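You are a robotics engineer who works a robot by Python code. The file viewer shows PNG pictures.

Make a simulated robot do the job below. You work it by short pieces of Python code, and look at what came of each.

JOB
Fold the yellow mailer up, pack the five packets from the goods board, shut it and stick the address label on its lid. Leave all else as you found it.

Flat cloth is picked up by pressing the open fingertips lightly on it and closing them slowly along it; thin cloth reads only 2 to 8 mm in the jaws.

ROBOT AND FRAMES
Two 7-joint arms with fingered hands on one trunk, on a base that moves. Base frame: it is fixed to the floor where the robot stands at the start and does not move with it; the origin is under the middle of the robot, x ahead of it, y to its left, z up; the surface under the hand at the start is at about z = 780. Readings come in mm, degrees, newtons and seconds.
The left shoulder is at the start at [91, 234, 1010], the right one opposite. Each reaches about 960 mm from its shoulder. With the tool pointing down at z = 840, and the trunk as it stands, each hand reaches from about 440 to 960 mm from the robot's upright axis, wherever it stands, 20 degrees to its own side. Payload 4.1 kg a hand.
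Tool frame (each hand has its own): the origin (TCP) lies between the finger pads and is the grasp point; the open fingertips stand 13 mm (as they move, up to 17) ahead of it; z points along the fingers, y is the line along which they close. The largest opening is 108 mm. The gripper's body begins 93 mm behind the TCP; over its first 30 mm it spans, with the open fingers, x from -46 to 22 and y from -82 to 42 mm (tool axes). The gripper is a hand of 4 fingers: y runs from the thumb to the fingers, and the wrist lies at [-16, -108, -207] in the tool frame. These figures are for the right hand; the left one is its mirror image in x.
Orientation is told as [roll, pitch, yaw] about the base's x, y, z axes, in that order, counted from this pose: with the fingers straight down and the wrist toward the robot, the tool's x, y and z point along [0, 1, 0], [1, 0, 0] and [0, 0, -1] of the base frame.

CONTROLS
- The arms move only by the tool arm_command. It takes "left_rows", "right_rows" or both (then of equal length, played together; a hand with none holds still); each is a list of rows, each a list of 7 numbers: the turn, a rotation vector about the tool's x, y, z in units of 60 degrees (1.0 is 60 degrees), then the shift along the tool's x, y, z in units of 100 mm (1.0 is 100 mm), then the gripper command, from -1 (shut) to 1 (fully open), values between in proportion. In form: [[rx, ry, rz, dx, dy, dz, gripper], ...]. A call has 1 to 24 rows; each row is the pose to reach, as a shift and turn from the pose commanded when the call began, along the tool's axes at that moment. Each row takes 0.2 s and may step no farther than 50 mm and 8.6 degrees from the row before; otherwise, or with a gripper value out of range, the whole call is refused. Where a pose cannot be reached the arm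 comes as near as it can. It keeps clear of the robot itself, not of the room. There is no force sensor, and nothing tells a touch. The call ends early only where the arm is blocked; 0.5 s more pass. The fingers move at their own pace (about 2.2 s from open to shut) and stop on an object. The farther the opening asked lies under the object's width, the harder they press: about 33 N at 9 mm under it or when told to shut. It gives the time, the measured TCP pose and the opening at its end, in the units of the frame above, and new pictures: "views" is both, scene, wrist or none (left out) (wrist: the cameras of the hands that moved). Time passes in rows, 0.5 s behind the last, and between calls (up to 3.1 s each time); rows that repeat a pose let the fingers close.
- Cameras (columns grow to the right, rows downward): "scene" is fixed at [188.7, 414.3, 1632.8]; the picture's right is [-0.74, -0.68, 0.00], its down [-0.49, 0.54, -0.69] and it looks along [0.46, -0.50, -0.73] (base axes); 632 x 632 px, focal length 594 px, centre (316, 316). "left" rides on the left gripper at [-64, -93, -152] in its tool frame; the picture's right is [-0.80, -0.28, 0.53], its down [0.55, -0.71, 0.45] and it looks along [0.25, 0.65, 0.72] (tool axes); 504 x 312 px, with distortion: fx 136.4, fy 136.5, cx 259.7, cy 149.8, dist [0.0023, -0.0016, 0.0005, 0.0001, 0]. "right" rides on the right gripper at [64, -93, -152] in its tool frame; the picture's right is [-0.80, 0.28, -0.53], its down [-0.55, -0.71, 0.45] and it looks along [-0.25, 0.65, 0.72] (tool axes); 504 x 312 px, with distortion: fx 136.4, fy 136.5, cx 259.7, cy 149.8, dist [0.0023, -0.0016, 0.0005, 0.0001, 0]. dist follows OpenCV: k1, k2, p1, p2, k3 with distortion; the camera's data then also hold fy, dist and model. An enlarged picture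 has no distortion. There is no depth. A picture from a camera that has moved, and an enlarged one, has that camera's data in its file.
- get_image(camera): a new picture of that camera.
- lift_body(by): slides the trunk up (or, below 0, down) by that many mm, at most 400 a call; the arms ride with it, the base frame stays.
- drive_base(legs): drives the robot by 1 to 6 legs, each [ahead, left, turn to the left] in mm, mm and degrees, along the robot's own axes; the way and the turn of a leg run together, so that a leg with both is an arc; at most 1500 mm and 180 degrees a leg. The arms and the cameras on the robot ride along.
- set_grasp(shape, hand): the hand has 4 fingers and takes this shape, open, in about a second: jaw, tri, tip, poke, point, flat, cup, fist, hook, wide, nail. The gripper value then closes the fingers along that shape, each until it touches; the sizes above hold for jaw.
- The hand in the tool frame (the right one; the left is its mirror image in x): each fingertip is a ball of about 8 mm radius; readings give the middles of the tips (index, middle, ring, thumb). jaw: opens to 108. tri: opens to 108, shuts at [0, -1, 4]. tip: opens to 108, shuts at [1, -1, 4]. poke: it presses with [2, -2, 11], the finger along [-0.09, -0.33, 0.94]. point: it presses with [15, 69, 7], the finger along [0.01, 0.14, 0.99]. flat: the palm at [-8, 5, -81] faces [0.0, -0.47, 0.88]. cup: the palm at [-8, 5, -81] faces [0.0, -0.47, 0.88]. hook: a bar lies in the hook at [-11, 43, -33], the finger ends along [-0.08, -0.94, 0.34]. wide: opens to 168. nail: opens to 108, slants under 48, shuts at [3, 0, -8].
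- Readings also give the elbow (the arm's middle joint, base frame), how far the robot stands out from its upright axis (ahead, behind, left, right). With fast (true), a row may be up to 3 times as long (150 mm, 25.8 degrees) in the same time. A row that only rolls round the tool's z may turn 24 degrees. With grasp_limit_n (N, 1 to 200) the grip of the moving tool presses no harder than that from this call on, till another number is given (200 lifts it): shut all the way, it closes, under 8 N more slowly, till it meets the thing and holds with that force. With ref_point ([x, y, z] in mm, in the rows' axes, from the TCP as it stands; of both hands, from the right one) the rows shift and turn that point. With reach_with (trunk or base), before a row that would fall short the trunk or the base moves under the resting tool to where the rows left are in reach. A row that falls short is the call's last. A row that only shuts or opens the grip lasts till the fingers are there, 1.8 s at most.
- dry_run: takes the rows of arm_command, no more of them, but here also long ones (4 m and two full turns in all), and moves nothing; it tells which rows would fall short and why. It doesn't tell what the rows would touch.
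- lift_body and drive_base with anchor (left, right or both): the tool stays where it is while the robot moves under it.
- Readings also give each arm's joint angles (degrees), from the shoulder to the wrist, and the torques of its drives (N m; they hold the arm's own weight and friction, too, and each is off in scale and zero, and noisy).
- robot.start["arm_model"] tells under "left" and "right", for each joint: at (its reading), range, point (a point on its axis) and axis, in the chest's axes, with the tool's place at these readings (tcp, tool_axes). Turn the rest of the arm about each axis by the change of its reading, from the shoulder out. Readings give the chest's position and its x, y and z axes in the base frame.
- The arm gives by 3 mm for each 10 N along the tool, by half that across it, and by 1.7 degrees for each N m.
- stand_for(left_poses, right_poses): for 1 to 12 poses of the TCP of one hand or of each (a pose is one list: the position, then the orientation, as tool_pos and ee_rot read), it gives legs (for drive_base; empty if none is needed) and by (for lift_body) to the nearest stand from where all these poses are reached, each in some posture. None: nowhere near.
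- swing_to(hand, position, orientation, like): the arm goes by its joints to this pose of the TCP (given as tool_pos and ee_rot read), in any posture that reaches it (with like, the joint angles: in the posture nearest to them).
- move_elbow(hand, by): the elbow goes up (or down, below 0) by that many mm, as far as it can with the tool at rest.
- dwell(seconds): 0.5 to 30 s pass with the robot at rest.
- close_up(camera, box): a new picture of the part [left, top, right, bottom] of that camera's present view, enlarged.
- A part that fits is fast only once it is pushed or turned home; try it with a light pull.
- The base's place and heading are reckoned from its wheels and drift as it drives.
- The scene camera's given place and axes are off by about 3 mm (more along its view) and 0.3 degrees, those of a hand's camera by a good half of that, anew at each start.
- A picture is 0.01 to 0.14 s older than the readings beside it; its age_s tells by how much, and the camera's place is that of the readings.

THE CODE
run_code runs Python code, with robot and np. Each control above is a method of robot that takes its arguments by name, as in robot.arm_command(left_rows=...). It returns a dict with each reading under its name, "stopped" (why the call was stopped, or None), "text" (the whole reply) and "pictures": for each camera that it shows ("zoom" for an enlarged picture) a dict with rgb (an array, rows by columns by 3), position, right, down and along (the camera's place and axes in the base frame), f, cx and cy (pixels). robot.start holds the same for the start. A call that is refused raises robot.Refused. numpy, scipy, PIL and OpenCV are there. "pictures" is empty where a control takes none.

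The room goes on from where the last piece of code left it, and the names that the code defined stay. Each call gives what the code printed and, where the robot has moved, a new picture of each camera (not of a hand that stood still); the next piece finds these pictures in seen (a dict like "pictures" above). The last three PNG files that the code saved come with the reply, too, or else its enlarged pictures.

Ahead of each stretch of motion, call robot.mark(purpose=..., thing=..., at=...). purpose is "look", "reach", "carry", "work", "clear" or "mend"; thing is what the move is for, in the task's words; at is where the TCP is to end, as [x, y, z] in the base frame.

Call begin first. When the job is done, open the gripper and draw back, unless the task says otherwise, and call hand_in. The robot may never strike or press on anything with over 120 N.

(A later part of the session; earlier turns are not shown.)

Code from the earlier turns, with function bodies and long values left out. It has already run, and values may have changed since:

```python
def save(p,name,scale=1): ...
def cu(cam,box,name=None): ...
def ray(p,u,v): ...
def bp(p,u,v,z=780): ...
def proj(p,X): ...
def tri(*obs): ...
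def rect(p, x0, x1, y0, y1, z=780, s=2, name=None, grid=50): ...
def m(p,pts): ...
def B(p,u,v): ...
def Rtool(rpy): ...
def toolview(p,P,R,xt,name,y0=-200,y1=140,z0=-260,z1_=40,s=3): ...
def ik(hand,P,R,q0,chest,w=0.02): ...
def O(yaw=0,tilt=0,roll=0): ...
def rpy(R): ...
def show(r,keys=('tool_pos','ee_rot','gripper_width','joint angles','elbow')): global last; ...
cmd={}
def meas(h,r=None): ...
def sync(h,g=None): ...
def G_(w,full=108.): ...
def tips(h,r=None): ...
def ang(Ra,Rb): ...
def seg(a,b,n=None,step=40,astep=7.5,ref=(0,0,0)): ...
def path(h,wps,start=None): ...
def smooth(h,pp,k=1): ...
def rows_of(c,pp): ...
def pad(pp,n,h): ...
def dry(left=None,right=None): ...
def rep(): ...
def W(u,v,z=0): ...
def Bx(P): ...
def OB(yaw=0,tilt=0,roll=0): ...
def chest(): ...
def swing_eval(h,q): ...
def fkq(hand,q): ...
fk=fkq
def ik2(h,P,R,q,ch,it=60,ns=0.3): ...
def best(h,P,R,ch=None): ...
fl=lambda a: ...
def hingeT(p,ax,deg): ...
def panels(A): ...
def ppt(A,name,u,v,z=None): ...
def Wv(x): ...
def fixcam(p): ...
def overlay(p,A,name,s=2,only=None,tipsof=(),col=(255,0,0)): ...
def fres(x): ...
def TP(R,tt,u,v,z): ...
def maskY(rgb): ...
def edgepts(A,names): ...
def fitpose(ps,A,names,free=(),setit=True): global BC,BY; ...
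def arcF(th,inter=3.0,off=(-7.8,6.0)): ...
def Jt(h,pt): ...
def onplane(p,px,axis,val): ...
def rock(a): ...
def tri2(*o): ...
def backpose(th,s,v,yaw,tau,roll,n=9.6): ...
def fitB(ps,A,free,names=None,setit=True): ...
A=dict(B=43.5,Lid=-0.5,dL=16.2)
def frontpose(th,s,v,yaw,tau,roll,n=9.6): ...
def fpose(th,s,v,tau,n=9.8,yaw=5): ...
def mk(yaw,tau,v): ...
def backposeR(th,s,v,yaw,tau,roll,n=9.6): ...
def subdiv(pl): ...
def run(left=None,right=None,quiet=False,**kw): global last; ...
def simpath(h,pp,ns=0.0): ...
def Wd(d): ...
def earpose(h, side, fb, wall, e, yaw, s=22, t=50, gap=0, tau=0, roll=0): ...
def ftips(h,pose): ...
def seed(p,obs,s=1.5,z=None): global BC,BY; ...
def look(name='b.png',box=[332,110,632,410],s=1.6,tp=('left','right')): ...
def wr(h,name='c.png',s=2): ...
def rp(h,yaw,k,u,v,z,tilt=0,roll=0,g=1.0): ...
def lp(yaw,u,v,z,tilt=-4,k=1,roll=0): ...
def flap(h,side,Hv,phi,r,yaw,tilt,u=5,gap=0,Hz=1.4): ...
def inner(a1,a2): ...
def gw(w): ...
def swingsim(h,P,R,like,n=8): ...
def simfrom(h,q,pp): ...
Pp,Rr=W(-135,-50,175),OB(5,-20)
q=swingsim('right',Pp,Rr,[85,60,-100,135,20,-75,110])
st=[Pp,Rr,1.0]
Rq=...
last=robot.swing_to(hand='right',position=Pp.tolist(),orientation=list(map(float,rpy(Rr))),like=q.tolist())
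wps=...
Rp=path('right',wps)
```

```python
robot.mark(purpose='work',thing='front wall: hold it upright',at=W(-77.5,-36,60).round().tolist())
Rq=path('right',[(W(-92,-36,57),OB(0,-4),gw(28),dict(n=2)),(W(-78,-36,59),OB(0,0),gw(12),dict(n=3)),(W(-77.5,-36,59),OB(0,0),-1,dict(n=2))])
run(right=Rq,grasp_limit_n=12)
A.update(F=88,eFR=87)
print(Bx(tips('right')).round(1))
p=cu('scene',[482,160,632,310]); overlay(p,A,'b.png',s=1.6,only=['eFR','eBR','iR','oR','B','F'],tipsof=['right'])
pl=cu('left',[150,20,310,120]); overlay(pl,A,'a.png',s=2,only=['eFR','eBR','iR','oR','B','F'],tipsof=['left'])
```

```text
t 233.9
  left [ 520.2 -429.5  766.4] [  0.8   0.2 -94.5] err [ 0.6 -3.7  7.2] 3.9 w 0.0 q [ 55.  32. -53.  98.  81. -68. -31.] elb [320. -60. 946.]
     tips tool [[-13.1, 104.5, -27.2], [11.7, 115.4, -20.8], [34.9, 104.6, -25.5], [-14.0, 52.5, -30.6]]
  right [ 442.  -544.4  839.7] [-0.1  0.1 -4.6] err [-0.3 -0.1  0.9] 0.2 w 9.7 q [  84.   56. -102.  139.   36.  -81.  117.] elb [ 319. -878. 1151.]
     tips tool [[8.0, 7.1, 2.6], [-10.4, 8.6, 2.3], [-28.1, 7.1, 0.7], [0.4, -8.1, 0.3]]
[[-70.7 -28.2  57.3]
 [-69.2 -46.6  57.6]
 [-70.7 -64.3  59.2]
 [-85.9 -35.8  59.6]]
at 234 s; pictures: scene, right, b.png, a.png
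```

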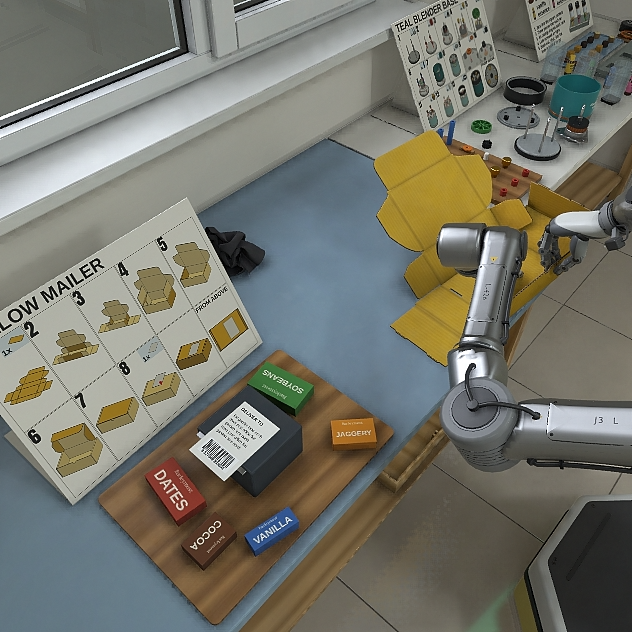

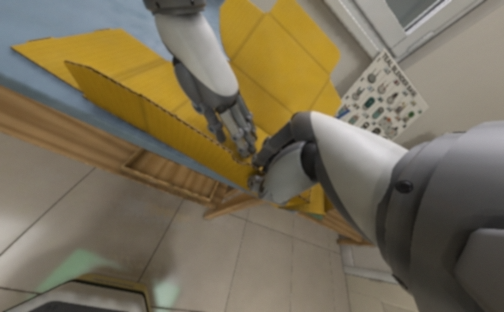

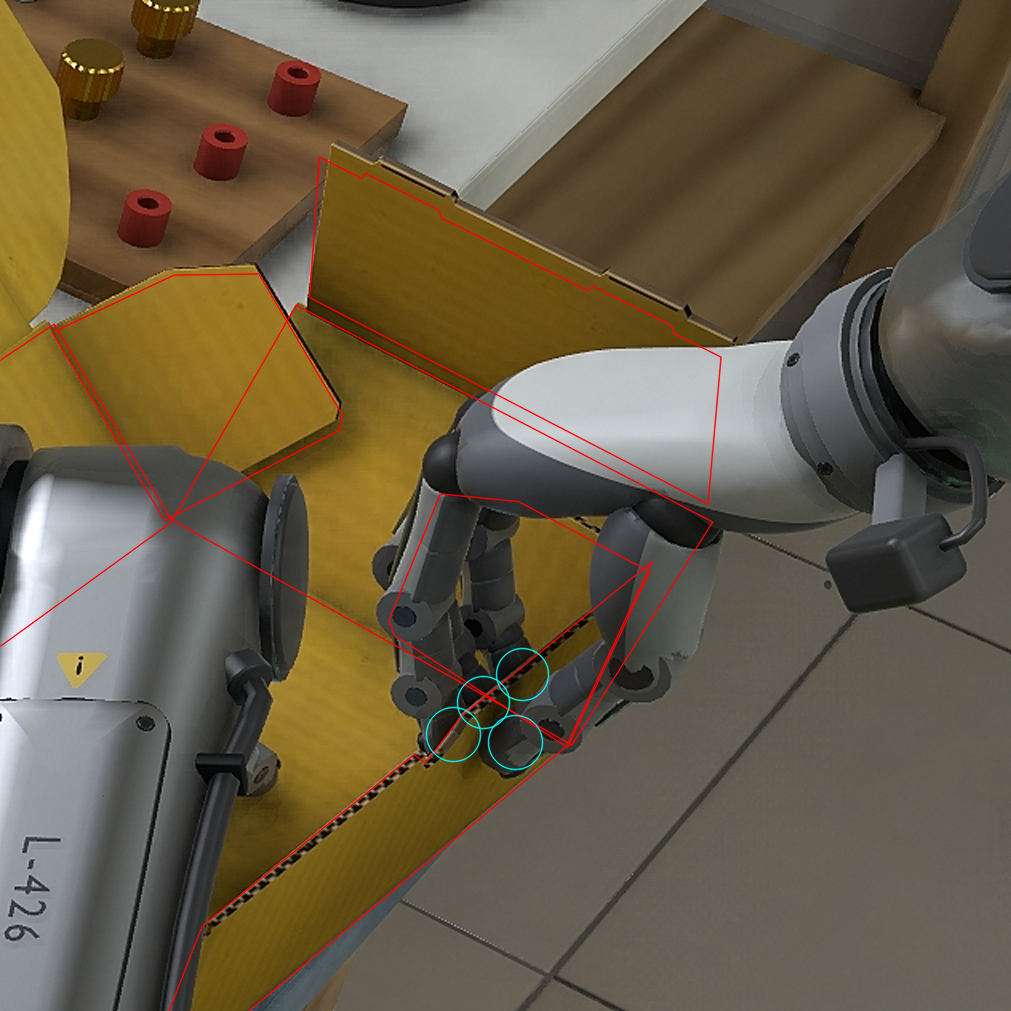

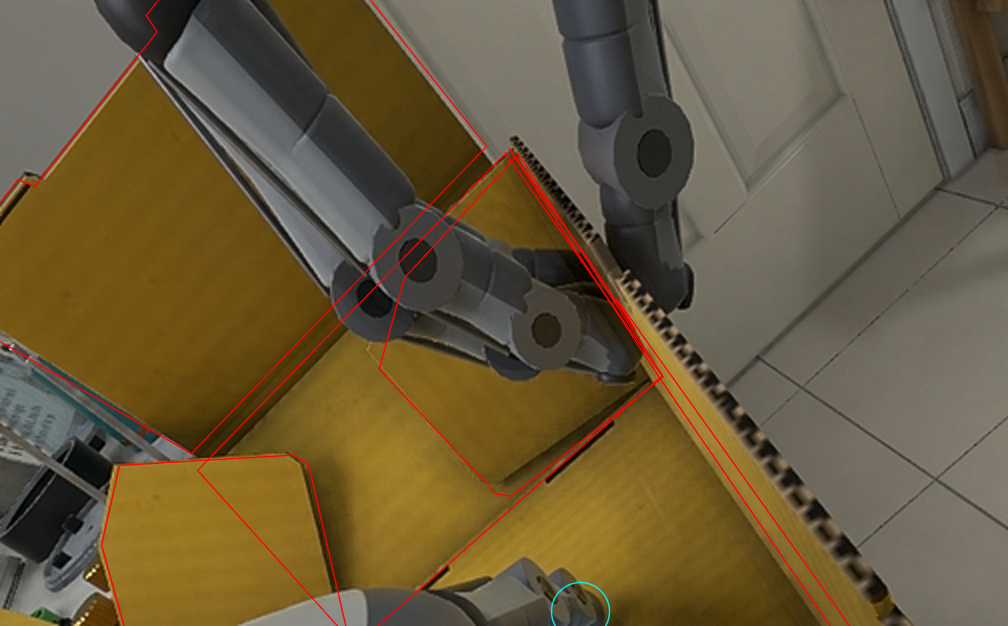

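```python
A.update(eFR=84,oR=56)
Lp=path('left',[(*lp(-90,2,-26,24),dict(n=2)),tuple(lp(-86,6,10,60)),(W(0,215,105),OB(-50,-12,-8),1.0),(W(20,205,135),OB(-20,-24,-18),1.0),(W(45,180,135),OB(3,-34,-25),1.0)])
Lp=Lp[:2]+smooth('left',Lp,1)[2:]
print(len(Lp)); dry(left=Lp); print(simpath('left',Lp)[::3])
for q_ in Lp[::2]: print(ftips('left',q_).round(0).tolist())
```

```text
19
every row is in reach
left fingertips at the last pose, as now bent (base frame): [[685.0, -343.0, 881.0], [685.0, -323.0, 862.0], [675.0, -300.0, 863.0], [644.0, -342.0, 913.0]]
[[  57.   31.  -54.   97.   81.  -72.  -28.    0.  332.  -64.  956.]
 [  58.   37.  -50.  103.   83.  -74.  -22.    0.  328.  -31.  979.]
 [  59.   43.  -48.  106.   82.  -77.   -4.    0.  320.   -1.  999.]
 [  60.   47.  -46.  106.   81.  -81.   13.    0.  314.   19. 1020.]
 [  63.   45.  -46.  101.   81.  -85.   33.    0.  326.    7. 1033.]
 [  65.   43.  -46.   96.   83.  -88.   52.    0.  336.   -8. 1040.]
 [  66.   41.  -46.   92.   83.  -89.   71.    0.  343.  -23. 1036.]]
[[-22.0, -17.0, 15.0], [2.0, -27.0, 8.0], [26.0, -18.0, 14.0], [-23.0, 34.0, 22.0]]
[[-20.0, 1.0, 49.0], [4.0, -8.0, 42.0], [28.0, 1.0, 48.0], [-23.0, 51.0, 56.0]]
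[[-4.0, 33.0, 75.0], [21.0, 28.0, 67.0], [43.0, 40.0, 73.0], [-14.0, 82.0, 83.0]]
[[24.0, 67.0, 90.0], [49.0, 67.0, 81.0], [69.0, 84.0, 85.0], [4.0, 113.0, 100.0]]
[[50.0, 106.0, 104.0], [74.0, 111.0, 94.0], [90.0, 132.0, 97.0], [22.0, 146.0, 117.0]]
[[76.0, 133.0, 113.0], [98.0, 144.0, 101.0], [109.0, 167.0, 104.0], [41.0, 166.0, 129.0]]
[[101.0, 147.0, 117.0], [117.0, 162.0, 103.0], [123.0, 188.0, 104.0], [61.0, 172.0, 137.0]]
[[120.0, 164.0, 118.0], [131.0, 182.0, 102.0], [131.0, 208.0, 103.0], [78.0, 179.0, 142.0]]
[[136.0, 175.0, 111.0], [142.0, 194.0, 93.0], [136.0, 220.0, 94.0], [94.0, 182.0, 138.0]]
[[147.0, 185.0, 101.0], [147.0, 204.0, 82.0], [135.0, 228.0, 83.0], [108.0, 184.0, 133.0]]
at 234 s; pictures: scene
```

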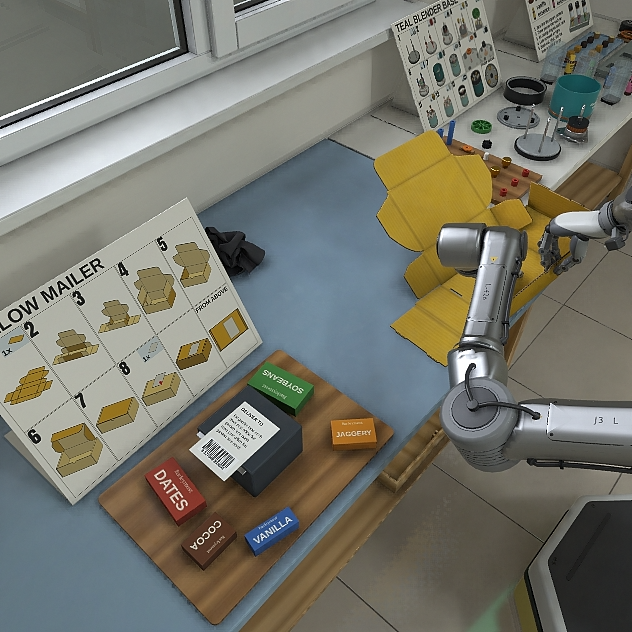

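```python
robot.mark(purpose='reach',thing='back and front walls at their left ears',at=Lp[-1][0].round().tolist())
run(left=Lp,quiet=True)
last=robot.set_grasp(shape='wide',hand='left'); rep()
print(Bx(tips('left')).round(0))
p=cu('scene',[332,110,632,410]); fitB([p],A,['B']); overlay(p,A,'b.png',s=1.6,tipsof=['left','right'])
```

```text
t 239.3
  left [ 581.4 -340.2  915.2] [-24.8  33.8  -1.7] err [-0.6 -1.2  0.4] 0.3 w 161.4 q [ 65.  41. -44.  93.  82. -90.  71.] elb [ 339.  -22. 1035.]
     tips tool [[-9.1, 91.5, -18.9], [10.1, 92.0, -17.7], [27.9, 95.1, -23.3], [10.4, -85.7, -14.3]]
  right [ 442.5 -545.3  839.8] [ 0.1  0.1 -4.8] err [ 0.2 -1.   1. ] 0.2 w 4.7 q [  84.   56. -102.  139.   36.  -81.  117.] elb [ 314. -878. 1156.]
     tips tool [[9.1, 6.3, 3.6], [-10.7, 7.4, 4.2], [-27.8, 8.0, 0.5], [1.4, -8.5, 1.8]]
[[132. 183. 102.]
 [127. 200.  94.]
 [127. 218.  90.]
 [-23. 191. 190.]]
fit [523.13, -513.68, -4.35, 38.28] inliers 213 of 508
at 239 s; pictures: scene, left, b.png
```

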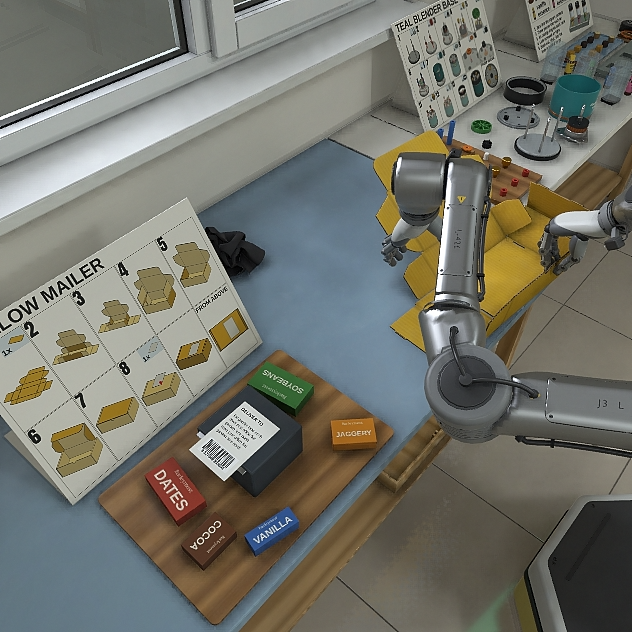

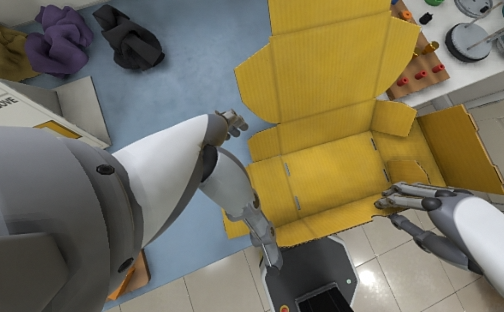

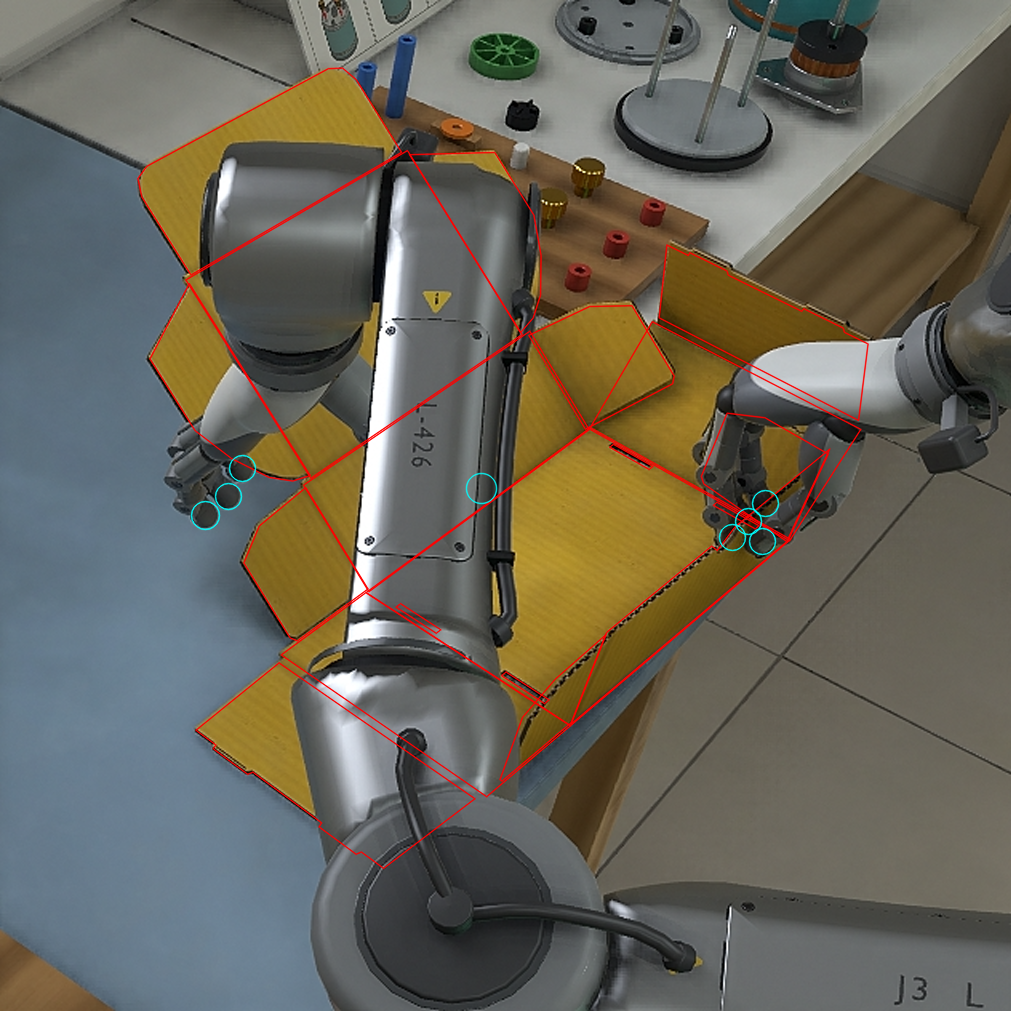

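```python
pr=robot.get_image(camera='right')['pictures']['right']
print(proj(pr,tips('left')).round(0))
pr=cu('right',[30,0,250,137]); overlay(pr,A,'a.png',s=2,only=['eFL','eBL','F','B','dL'],tipsof=['left'])
pl=cu('left',[140,80,340,290]); overlay(pl,A,'b.png',s=2,only=['eFL','eBL','F','B','dL'],tipsof=['left'])
p=cu('scene',[362,190,462,290],'c.png')
```

```text
[[ 204.    7.]
 [ 193.    4.]
 [ 183.   -2.]
 [  69. -203.]]
at 239 s; pictures: a.png, b.png, c.png
```

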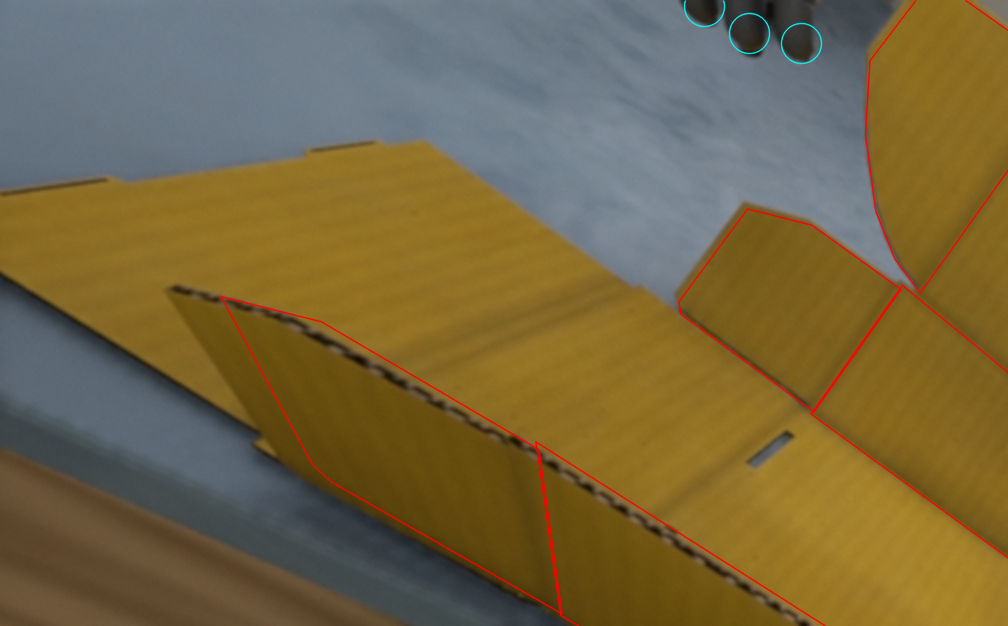

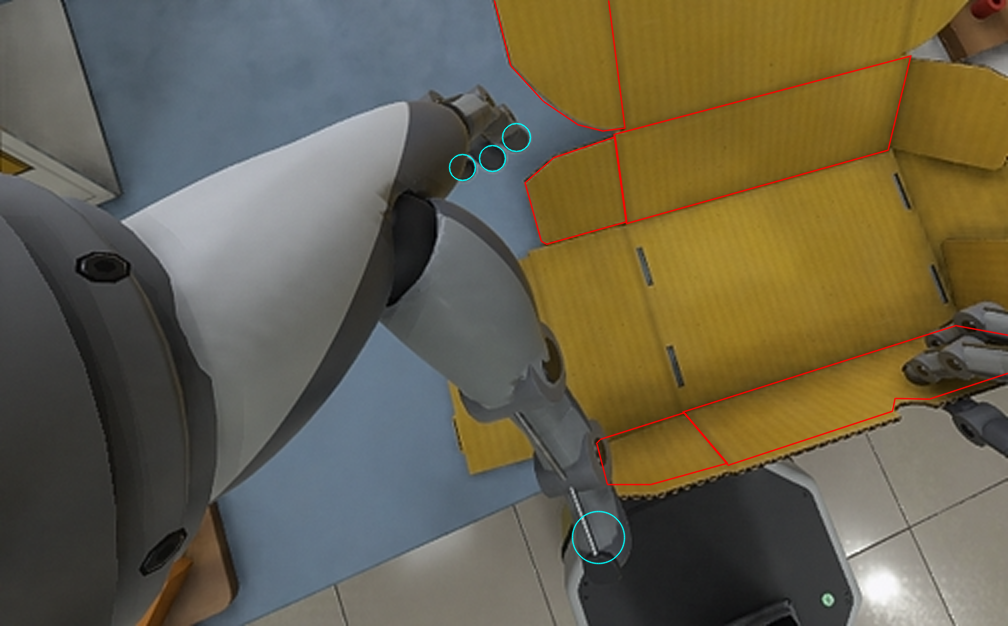

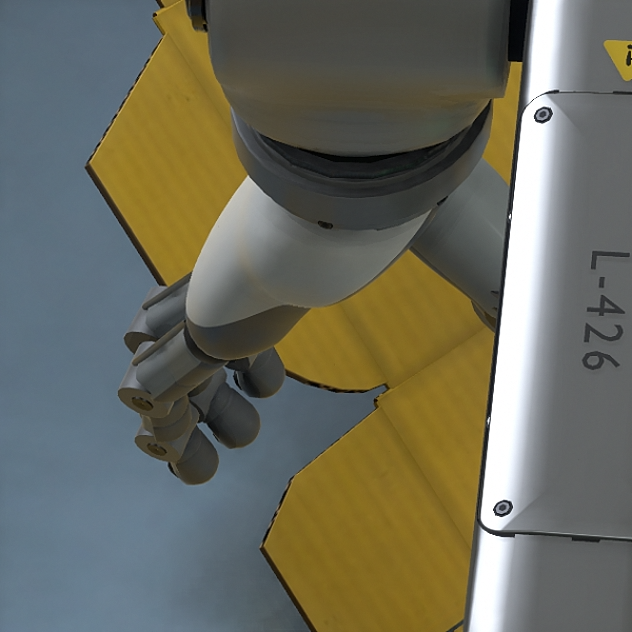

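```python
WT=np.array(last['left_fingertips']); 
def wpose(u,v,z,tilt,yaw=4,roll=-25,g=1.0,k=0):
    R=OB(yaw,tilt,roll); return [TP(R,WT[k],u,v,z),R,g]
def wB(B,tilt,s=58,v=165):
    b=np.radians(B); return wpose(75.3+s*np.cos(b)+9.5*np.sin(b),v,1.4+s*np.sin(b)-9.5*np.cos(b),tilt)
wps=[wpose(146,172,62,-36),wpose(146,168,40,-36)]
Lp=path('left',[tuple(w) for w in wps])
Lq=path('left',[(*wB(38,-36),dict(n=2)),(*wB(48,-34),dict(n=1)),(*wB(58,-31),dict(n=1)),(*wB(68,-26),dict(n=1)),(*wB(76,-21),dict(n=1))],start=Lp[-1])
for q_ in Lp+Lq: print(Bx(q_[0]+WT@q_[1].T).round(0).tolist())
run(left=Lp,quiet=True)
robot.mark(purpose='work',thing='back wall: draw it upright',at=wB(89,-4)[0].round().tolist())
run(left=Lq)
A.update(B=76,eBR=80)
print(Bx(tips('left')).round(0))
p=cu('scene',[332,60,632,360]); fitB([p],A,['B']); overlay(p,A,'b.png',s=1.6,tipsof=['left','right'])
pl=cu('left',[170,40,450,280]); overlay(pl,A,'a.png',s=2,tipsof=['left'])
```

```text
[[139.0, 177.0, 82.0], [134.0, 194.0, 74.0], [134.0, 212.0, 70.0], [-13.0, 184.0, 173.0]]
[[146.0, 172.0, 62.0], [140.0, 189.0, 54.0], [140.0, 207.0, 50.0], [-5.0, 177.0, 156.0]]
[[146.0, 168.0, 40.0], [140.0, 185.0, 32.0], [140.0, 203.0, 28.0], [-5.0, 173.0, 134.0]]
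[[136.0, 166.0, 35.0], [130.0, 183.0, 27.0], [130.0, 202.0, 23.0], [-15.0, 172.0, 129.0]]
[[127.0, 165.0, 30.0], [121.0, 182.0, 22.0], [120.0, 200.0, 18.0], [-25.0, 170.0, 124.0]]
[[121.0, 165.0, 38.0], [115.0, 182.0, 30.0], [115.0, 200.0, 26.0], [-33.0, 170.0, 127.0]]
[[114.0, 165.0, 46.0], [109.0, 182.0, 37.0], [109.0, 200.0, 34.0], [-45.0, 170.0, 126.0]]
[[106.0, 165.0, 52.0], [101.0, 182.0, 43.0], [102.0, 200.0, 40.0], [-60.0, 169.0, 118.0]]
[[99.0, 165.0, 55.0], [95.0, 182.0, 47.0], [95.0, 200.0, 43.0], [-72.0, 169.0, 107.0]]
t 242.2
  left [ 541.1 -356.5  848.9] [-24.9  21.1   0. ] err [ 0.1 -0.7  0.5] 0.3 w 165.5 q [ 53.  44. -49. 112.  62. -79.  81.] elb [300.  10. 974.]
     tips tool [[-8.4, 92.3, -19.8], [10.1, 92.0, -17.7], [28.6, 91.7, -23.0], [9.7, -89.6, -16.4]]
  right [ 442.6 -545.   839.5] [ 0.1  0.1 -4.7] err [ 0.3 -0.7  0.7] 0.1 w 5.7 q [  84.   56. -102.  139.   36.  -81.  117.] elb [ 314. -878. 1156.]
     tips tool [[6.4, 5.3, 2.7], [-9.7, 8.0, 2.7], [-27.0, 7.3, 1.5], [1.4, -8.5, 1.8]]
[[100. 166.  56.]
 [ 95. 181.  47.]
 [ 92. 200.  44.]
 [-75. 168. 111.]]
fit [522.41, -513.52, -3.94, 66.05] inliers 195 of 508
at 242 s; pictures: scene, left, b.png, a.png
```

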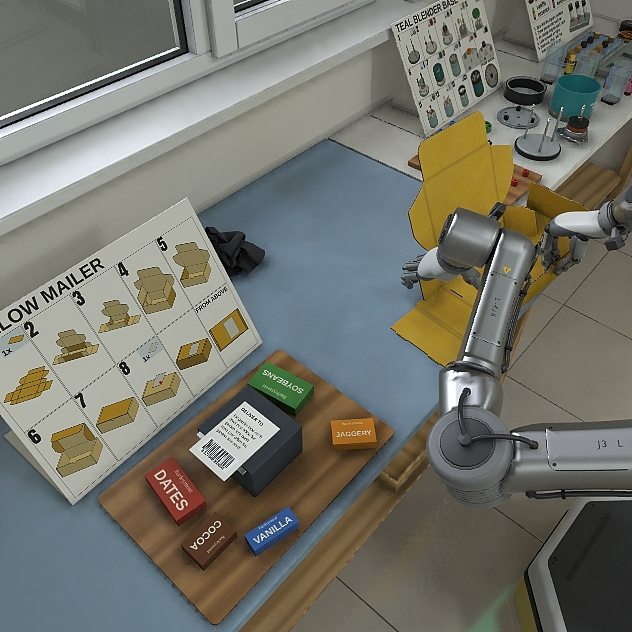

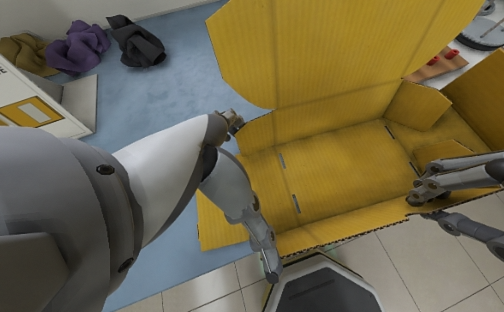

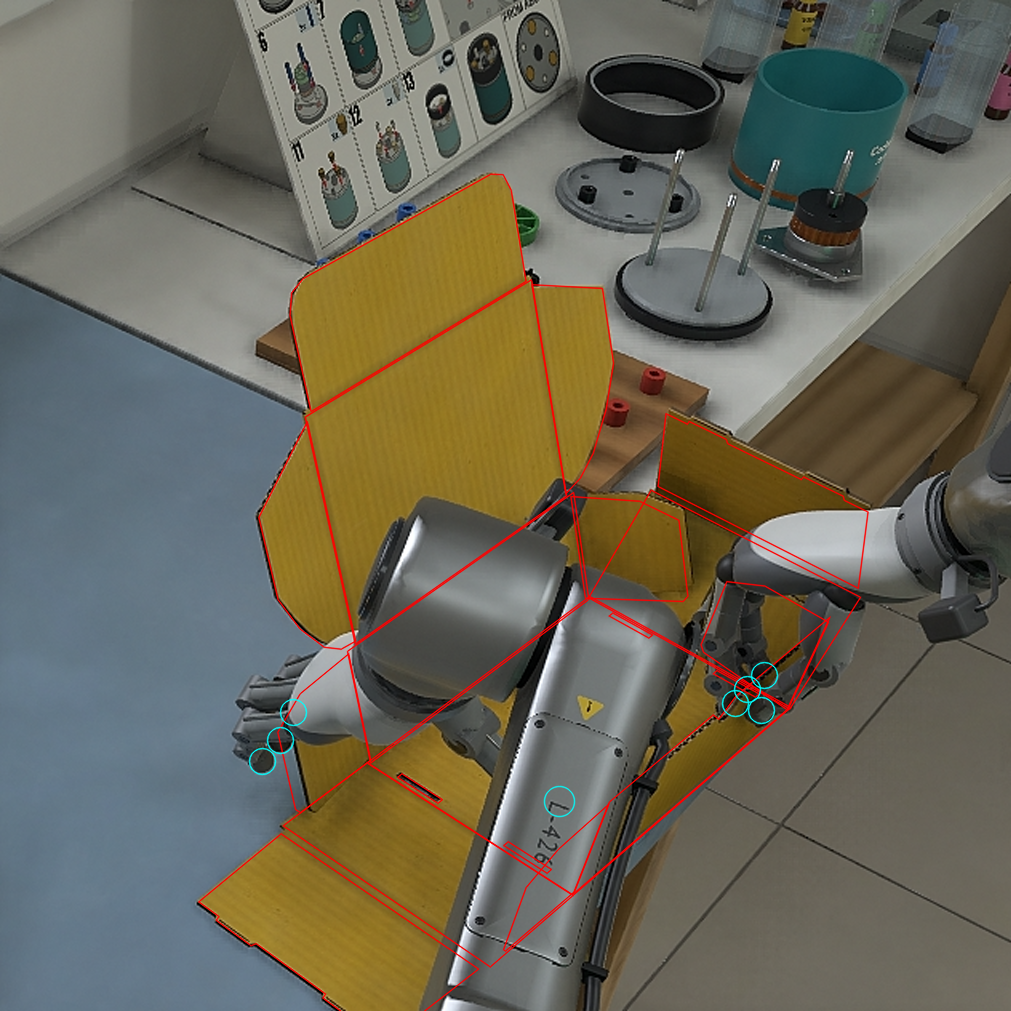

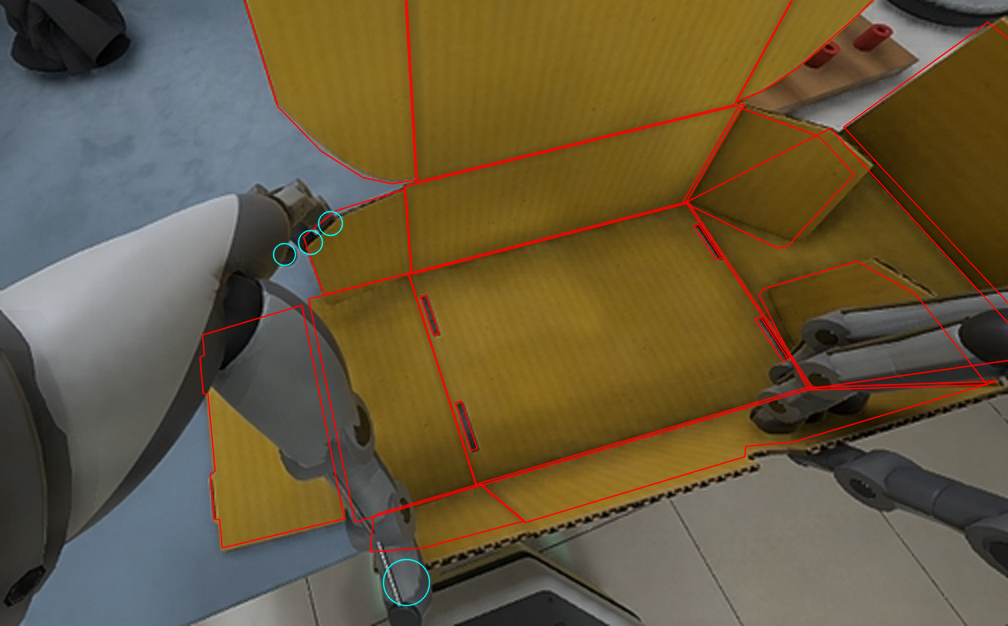

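```python
WT=np.array(last['left_fingertips'])
Lq=path('left',[(*wpose(93,157,57,-17),dict(n=2)),(*wpose(84,151,59,-10),dict(n=2)),(*wpose(79,150,59,-4),dict(n=2))])
for q_ in Lq: print(Bx(q_[0]+WT@q_[1].T).round(0).tolist())
run(left=Lq)
A.update(B=86,eBR=84,eBL=10)
print(Bx(tips('left')).round(0))
p=cu('scene',[332,40,632,340]); fitB([p],A,['B']); overlay(p,A,'b.png',s=1.6,tipsof=['left','right'])
pl=cu('left',[170,40,450,280]); overlay(pl,A,'a.png',s=2,tipsof=['left'])
pr=cu('right',[30,0,250,137]); overlay(pr,A,'c.png',s=2,only=['eFL','eBL','F','B','dL'],tipsof=['left'])
```

```text
[[97.0, 161.0, 56.0], [93.0, 177.0, 47.0], [90.0, 196.0, 44.0], [-79.0, 164.0, 105.0]]
[[93.0, 157.0, 57.0], [89.0, 173.0, 48.0], [86.0, 192.0, 45.0], [-85.0, 160.0, 100.0]]
[[89.0, 154.0, 58.0], [85.0, 170.0, 49.0], [83.0, 189.0, 46.0], [-91.0, 156.0, 90.0]]
[[84.0, 151.0, 59.0], [81.0, 167.0, 49.0], [79.0, 186.0, 47.0], [-98.0, 153.0, 80.0]]
[[82.0, 151.0, 59.0], [79.0, 166.0, 49.0], [77.0, 185.0, 46.0], [-101.0, 153.0, 71.0]]
[[79.0, 150.0, 59.0], [77.0, 166.0, 49.0], [75.0, 185.0, 46.0], [-104.0, 152.0, 61.0]]
t 243.9
  left [ 515.1 -367.9  831.6] [-24.7   5.5   0.2] err [-2.9  2.3  7.8] 1.5 w 167.1 q [ 45.  44. -53. 122.  38. -75.  87.] elb [268.  20. 934.]
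     tips tool [[-8.8, 90.6, -18.8], [10.1, 92.0, -17.7], [28.6, 91.7, -23.0], [11.5, -91.5, -17.0]]
  right [ 441.7 -544.   839.7] [ 0.   0.  -4.7] err [-0.6  0.3  0.9] 0.0 w 5.2 q [  84.   55. -102.  139.   36.  -81.  117.] elb [ 318. -874. 1152.]
     tips tool [[6.4, 5.3, 2.7], [-8.6, 9.0, 4.5], [-28.3, 8.4, 1.8], [1.4, -8.5, 1.8]]
[[  75.  151.   64.]
 [  74.  168.   55.]
 [  72.  187.   52.]
 [-108.  156.   71.]]
fit [523.7, -516.33, -3.68, 86.0] inliers 192 of 508
at 244 s; pictures: scene, left, b.png, a.png, c.png
```

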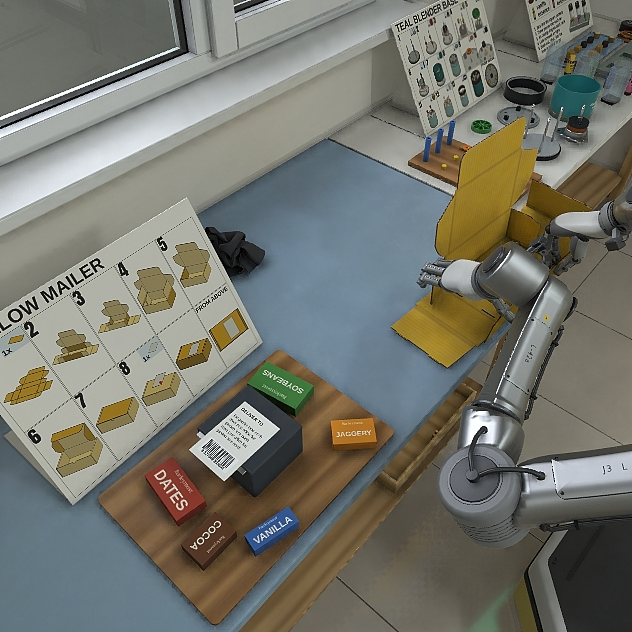

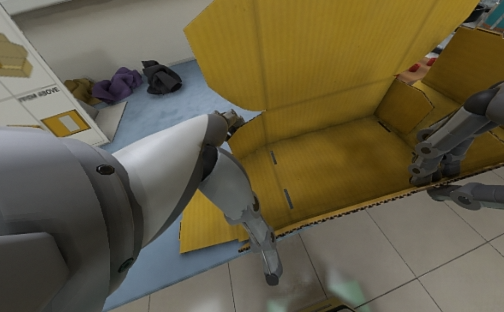

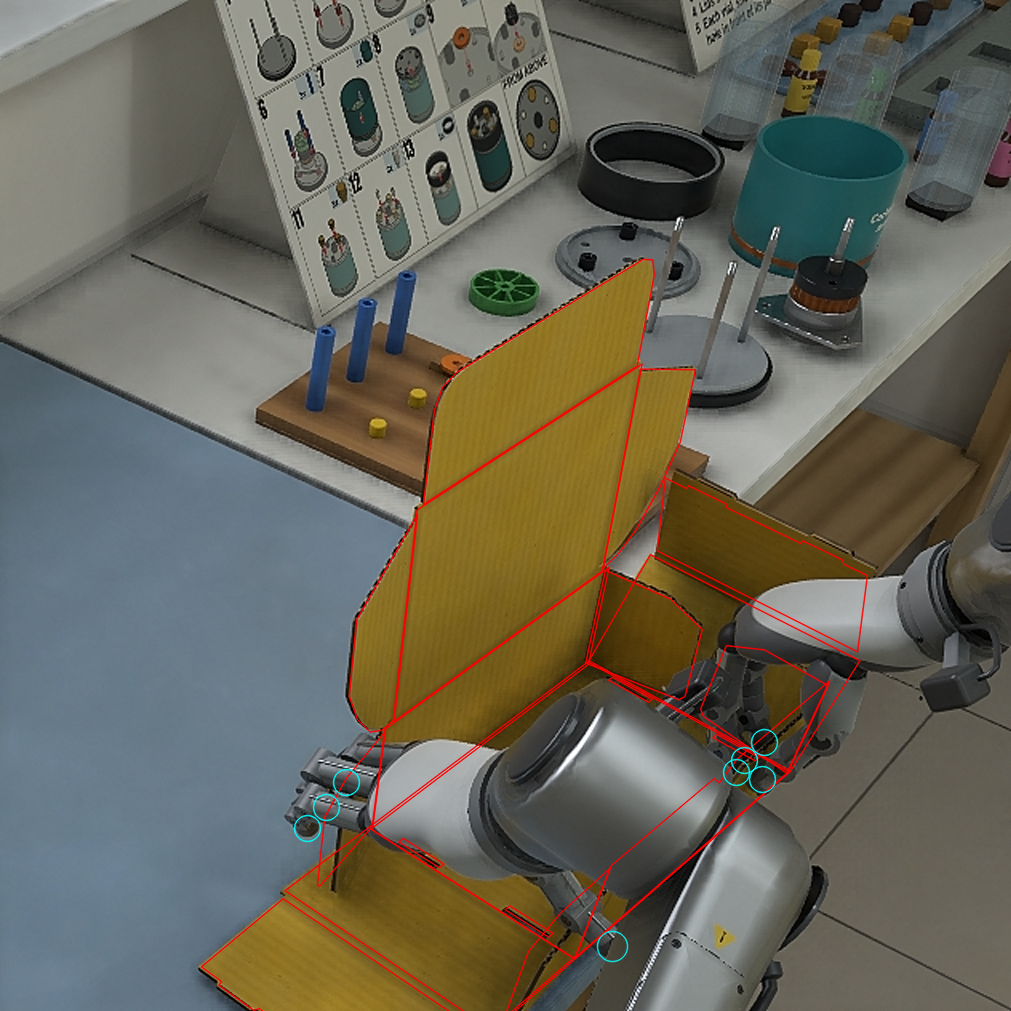

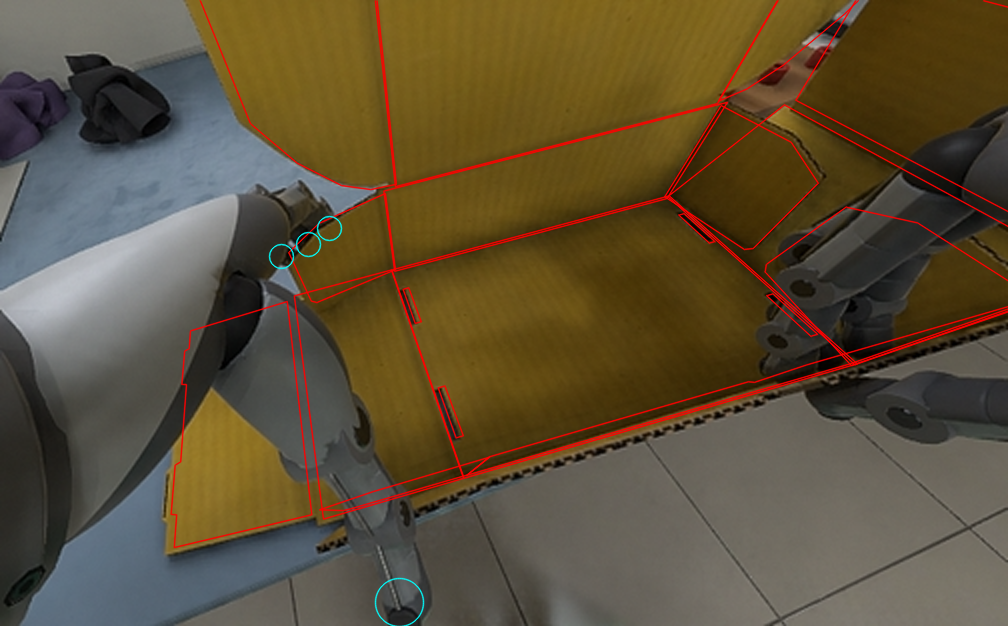

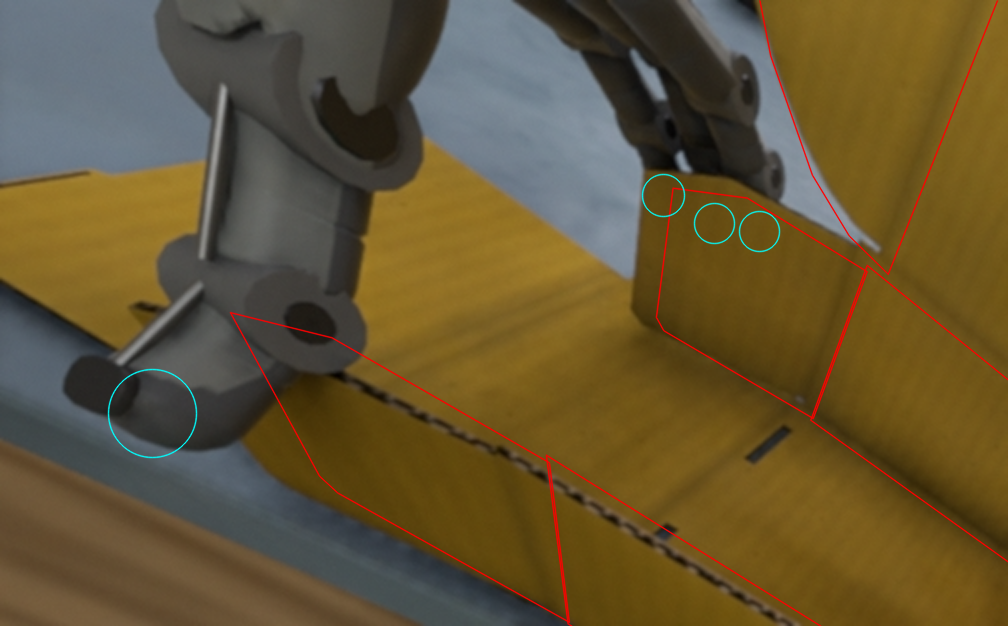

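```python
P,R=meas('left')
def ontool(p,px,py,xt):
    d=p['along']+p['right']*(px-p['cx'])/p['f']+p['down']*(py-p['cy'])/p['f']
    o=R.T@(p['position']-P); dd=R.T@d; t=(xt-o[0])/dd[0]; return o+t*dd
for nm,(x,y),xt in (('IP',(310,322),3),('MCP',(362,120),0),('tipend',(95,385),11),('pad',(215,450),9),('pad2',(265,408),9),('edge',(335,372),0)):
    X=ontool(pr,x/2,y/2,xt); print(nm,X.round(1),Bx(P+R@X).round(0))
print(Bx(pr['position']).round(0))
pr2=cu('right',[30,20,170,120],'a.png')
```

```text
IP [  3.  -64.9 -26.4] [-81. 157.  81.]
MCP [  0.  -36.8 -55.4] [-51. 169. 105.]
tipend [ 11.  -95.2 -23.3] [-112.  161.   77.]
pad [  9.  -89.2  -9.6] [-107.  154.   65.]
pad2 [  9.  -77.6 -13. ] [-95. 156.  67.]
edge [  0.  -68.2 -18.7] [-85. 151.  75.]
[-170.   33.  213.]
at 244 s; pictures: a.png
```

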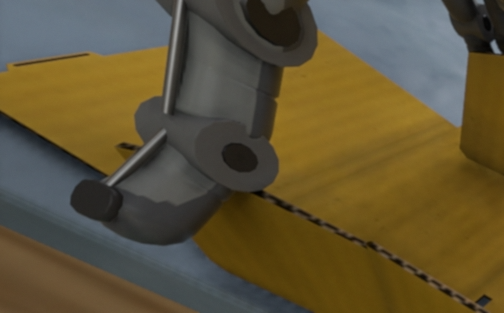

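```python
def gW(w): return w/84.-1
WT=np.array([[-8.8,86,-14.5],[10,86,-13.5],[28.5,86,-19],[9.5,-85,-12.5]])
q=wpose(78,151,60,-12,g=gW(155)); print(Bx(q[0]+WT@q[1].T).round(0))
run(left=path('left',[(*q,dict(n=3))]))
print(Bx(tips('left')).round(1))
p=cu('scene',[332,40,632,340]); pl=cu('left',[170,40,450,280]); pr=cu('right',[30,0,250,137])
fitB([p],A,['B']); overlay(p,A,'b.png',s=1.6,tipsof=['left','right'])
overlay(pl,A,'a.png',s=2,tipsof=['left']); overlay(pr,A,'c.png',s=2,only=['eFL','eBL','F','B','dL','oL','iL'],tipsof=['left'])
```

```text
[[ 78. 151.  60.]
 [ 75. 167.  51.]
 [ 73. 186.  49.]
 [-92. 155.  86.]]
t 245.1
  left [ 522.3 -368.9  841.2] [-25.2  12.1   0.4] err [-1.3  0.4  0. ] 0.3 w 154.8 q [ 49.  44. -52. 120.  48. -76.  87.] elb [282.  18. 957.]
     tips tool [[-7.9, 85.6, -14.3], [10.6, 86.1, -15.6], [28.7, 83.0, -13.5], [10.2, -84.2, -10.8]]
  right [ 442.7 -545.   840.2] [ 0.   0.1 -4.7] err [ 0.4 -0.7  1.4] 0.1 w 5.7 q [  84.   56. -102.  139.   36.  -81.  117.] elb [ 316. -876. 1154.]
     tips tool [[6.4, 5.3, 2.7], [-10.6, 8.8, 3.0], [-27.2, 8.3, 2.3], [1.4, -8.5, 1.8]]
[[ 76.1 152.2  59.4]
 [ 74.  169.4  52.7]
 [ 67.8 184.4  44. ]
 [-92.8 155.   84.4]]
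fit [523.31, -515.14, -3.4, 85.89] inliers 178 of 508
at 245 s; pictures: scene, left, b.png, a.png, c.png
```

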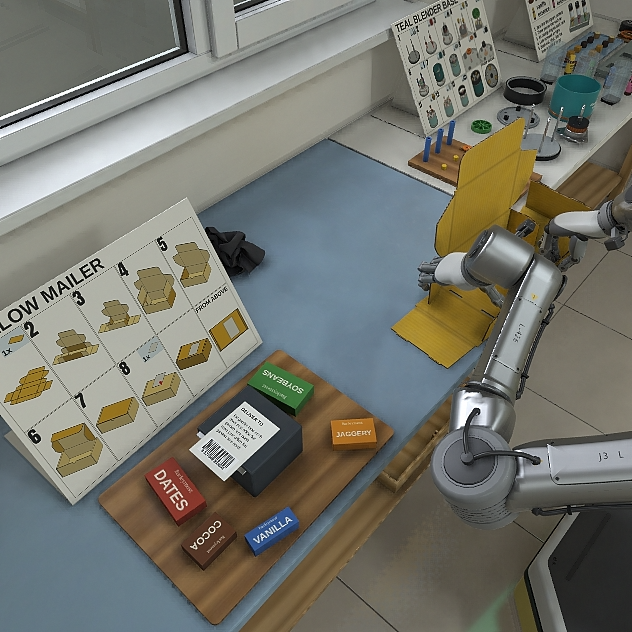

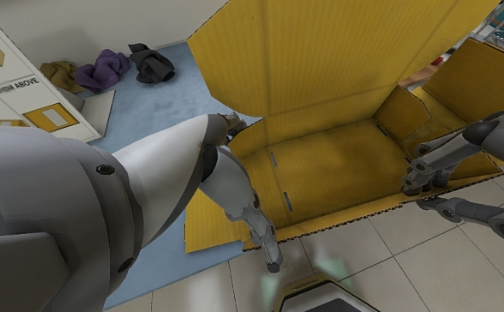

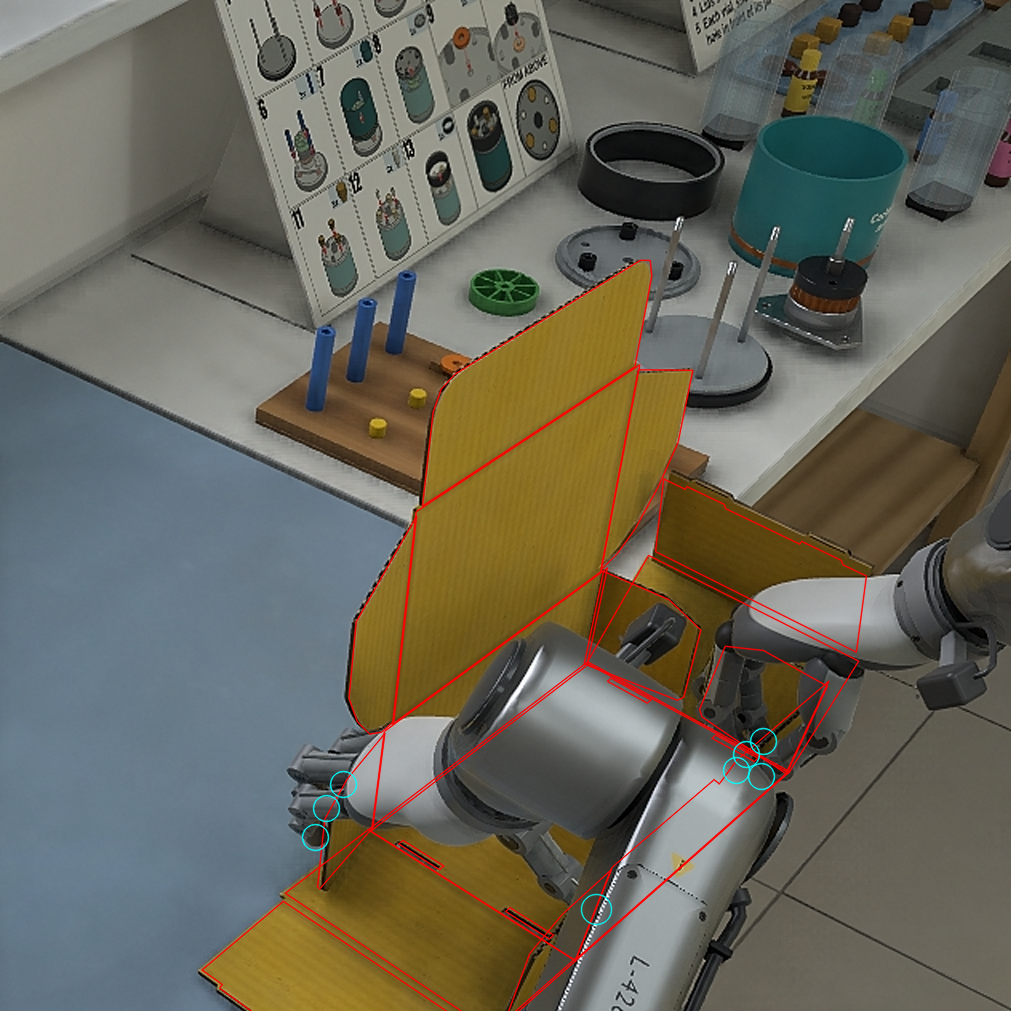

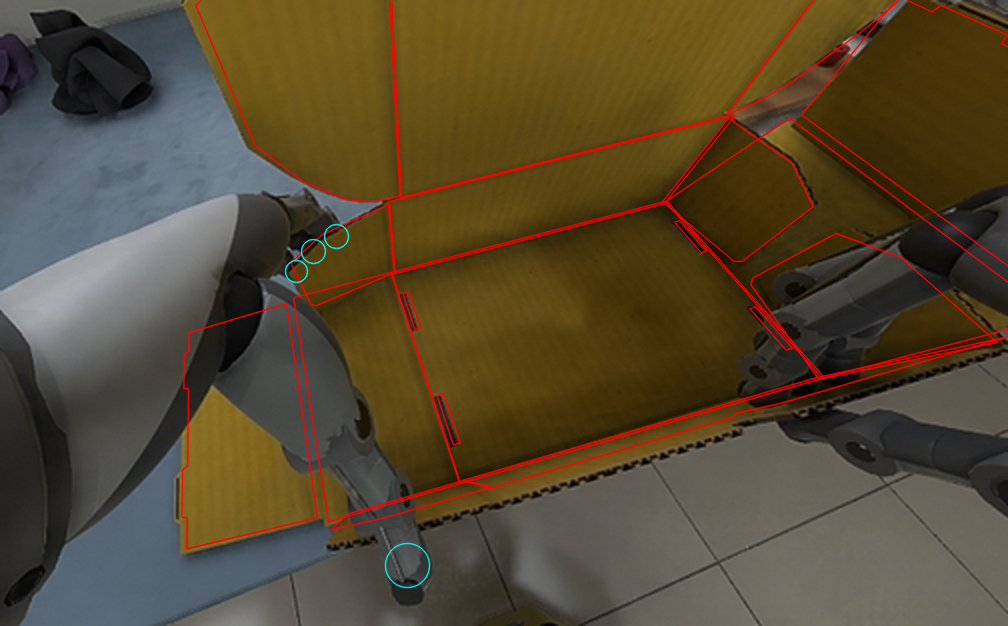

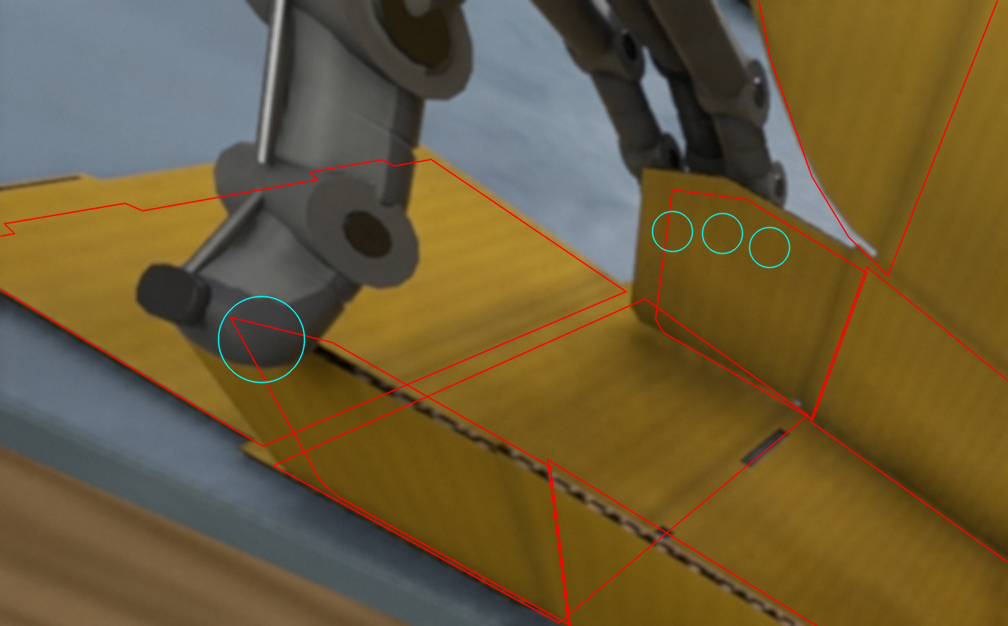

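```python
WT=np.array(last['left_fingertips']); t0=Bx(tips('left'))[0]
q1=wpose(t0[0],t0[1],t0[2],-8.8,yaw=4.3,g=gW(155))
WT=WT+np.array([[0,-3.5,1.8],[0,-3.5,1.8],[0,-3.5,1.8],[-.4,3.5,1.8]])
q2=wpose(t0[0]-1,t0[1],t0[2],-8.5,yaw=4.3,g=gW(148))
print(Bx(q2[0]+WT@q2[1].T).round(0))
run(left=path('left',[(*q1,dict(n=2)),(*q1,dict(n=1)),(*q2,dict(n=2))]))
print(Bx(tips('left')).round(1))
pl=cu('left',[170,40,450,280]); pr=cu('right',[30,0,250,137])
overlay(pl,A,'a.png',s=2,tipsof=['left']); overlay(pr,A,'c.png',s=2,only=['eFL','eBL','F','B','dL','oL','iL'],tipsof=['left'])
```

```text
[[ 76. 151.  59.]
 [ 75. 168.  53.]
 [ 69. 183.  44.]
 [-87. 153.  73.]]
t 246.8
  left [ 524.2 -370.1  837.3] [-25.    9.    0.9] err [-0.8 -1.4  0.5] 0.5 w 151.9 q [ 48.  44. -52. 121.  43. -76.  87.] elb [273.  19. 943.]
     tips tool [[-8.8, 84.4, -12.6], [9.8, 83.4, -11.9], [28.1, 79.0, -11.9], [9.3, -83.2, -11.5]]
  right [ 442.4 -545.1  840.2] [ 0.   0.1 -4.7] err [ 0.1 -0.8  1.4] 0.1 w 5.4 q [  84.   55. -102.  139.   36.  -81.  117.] elb [ 316. -876. 1154.]
     tips tool [[6.4, 5.3, 2.7], [-10.6, 7.9, 3.9], [-27.2, 8.3, 2.3], [1.4, -8.5, 1.8]]
[[ 78.  148.6  59.2]
 [ 74.4 165.   51. ]
 [ 67.6 181.1  44.1]
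 [-89.6 152.   76.9]]
at 247 s; pictures: scene, left, a.png, c.png
```

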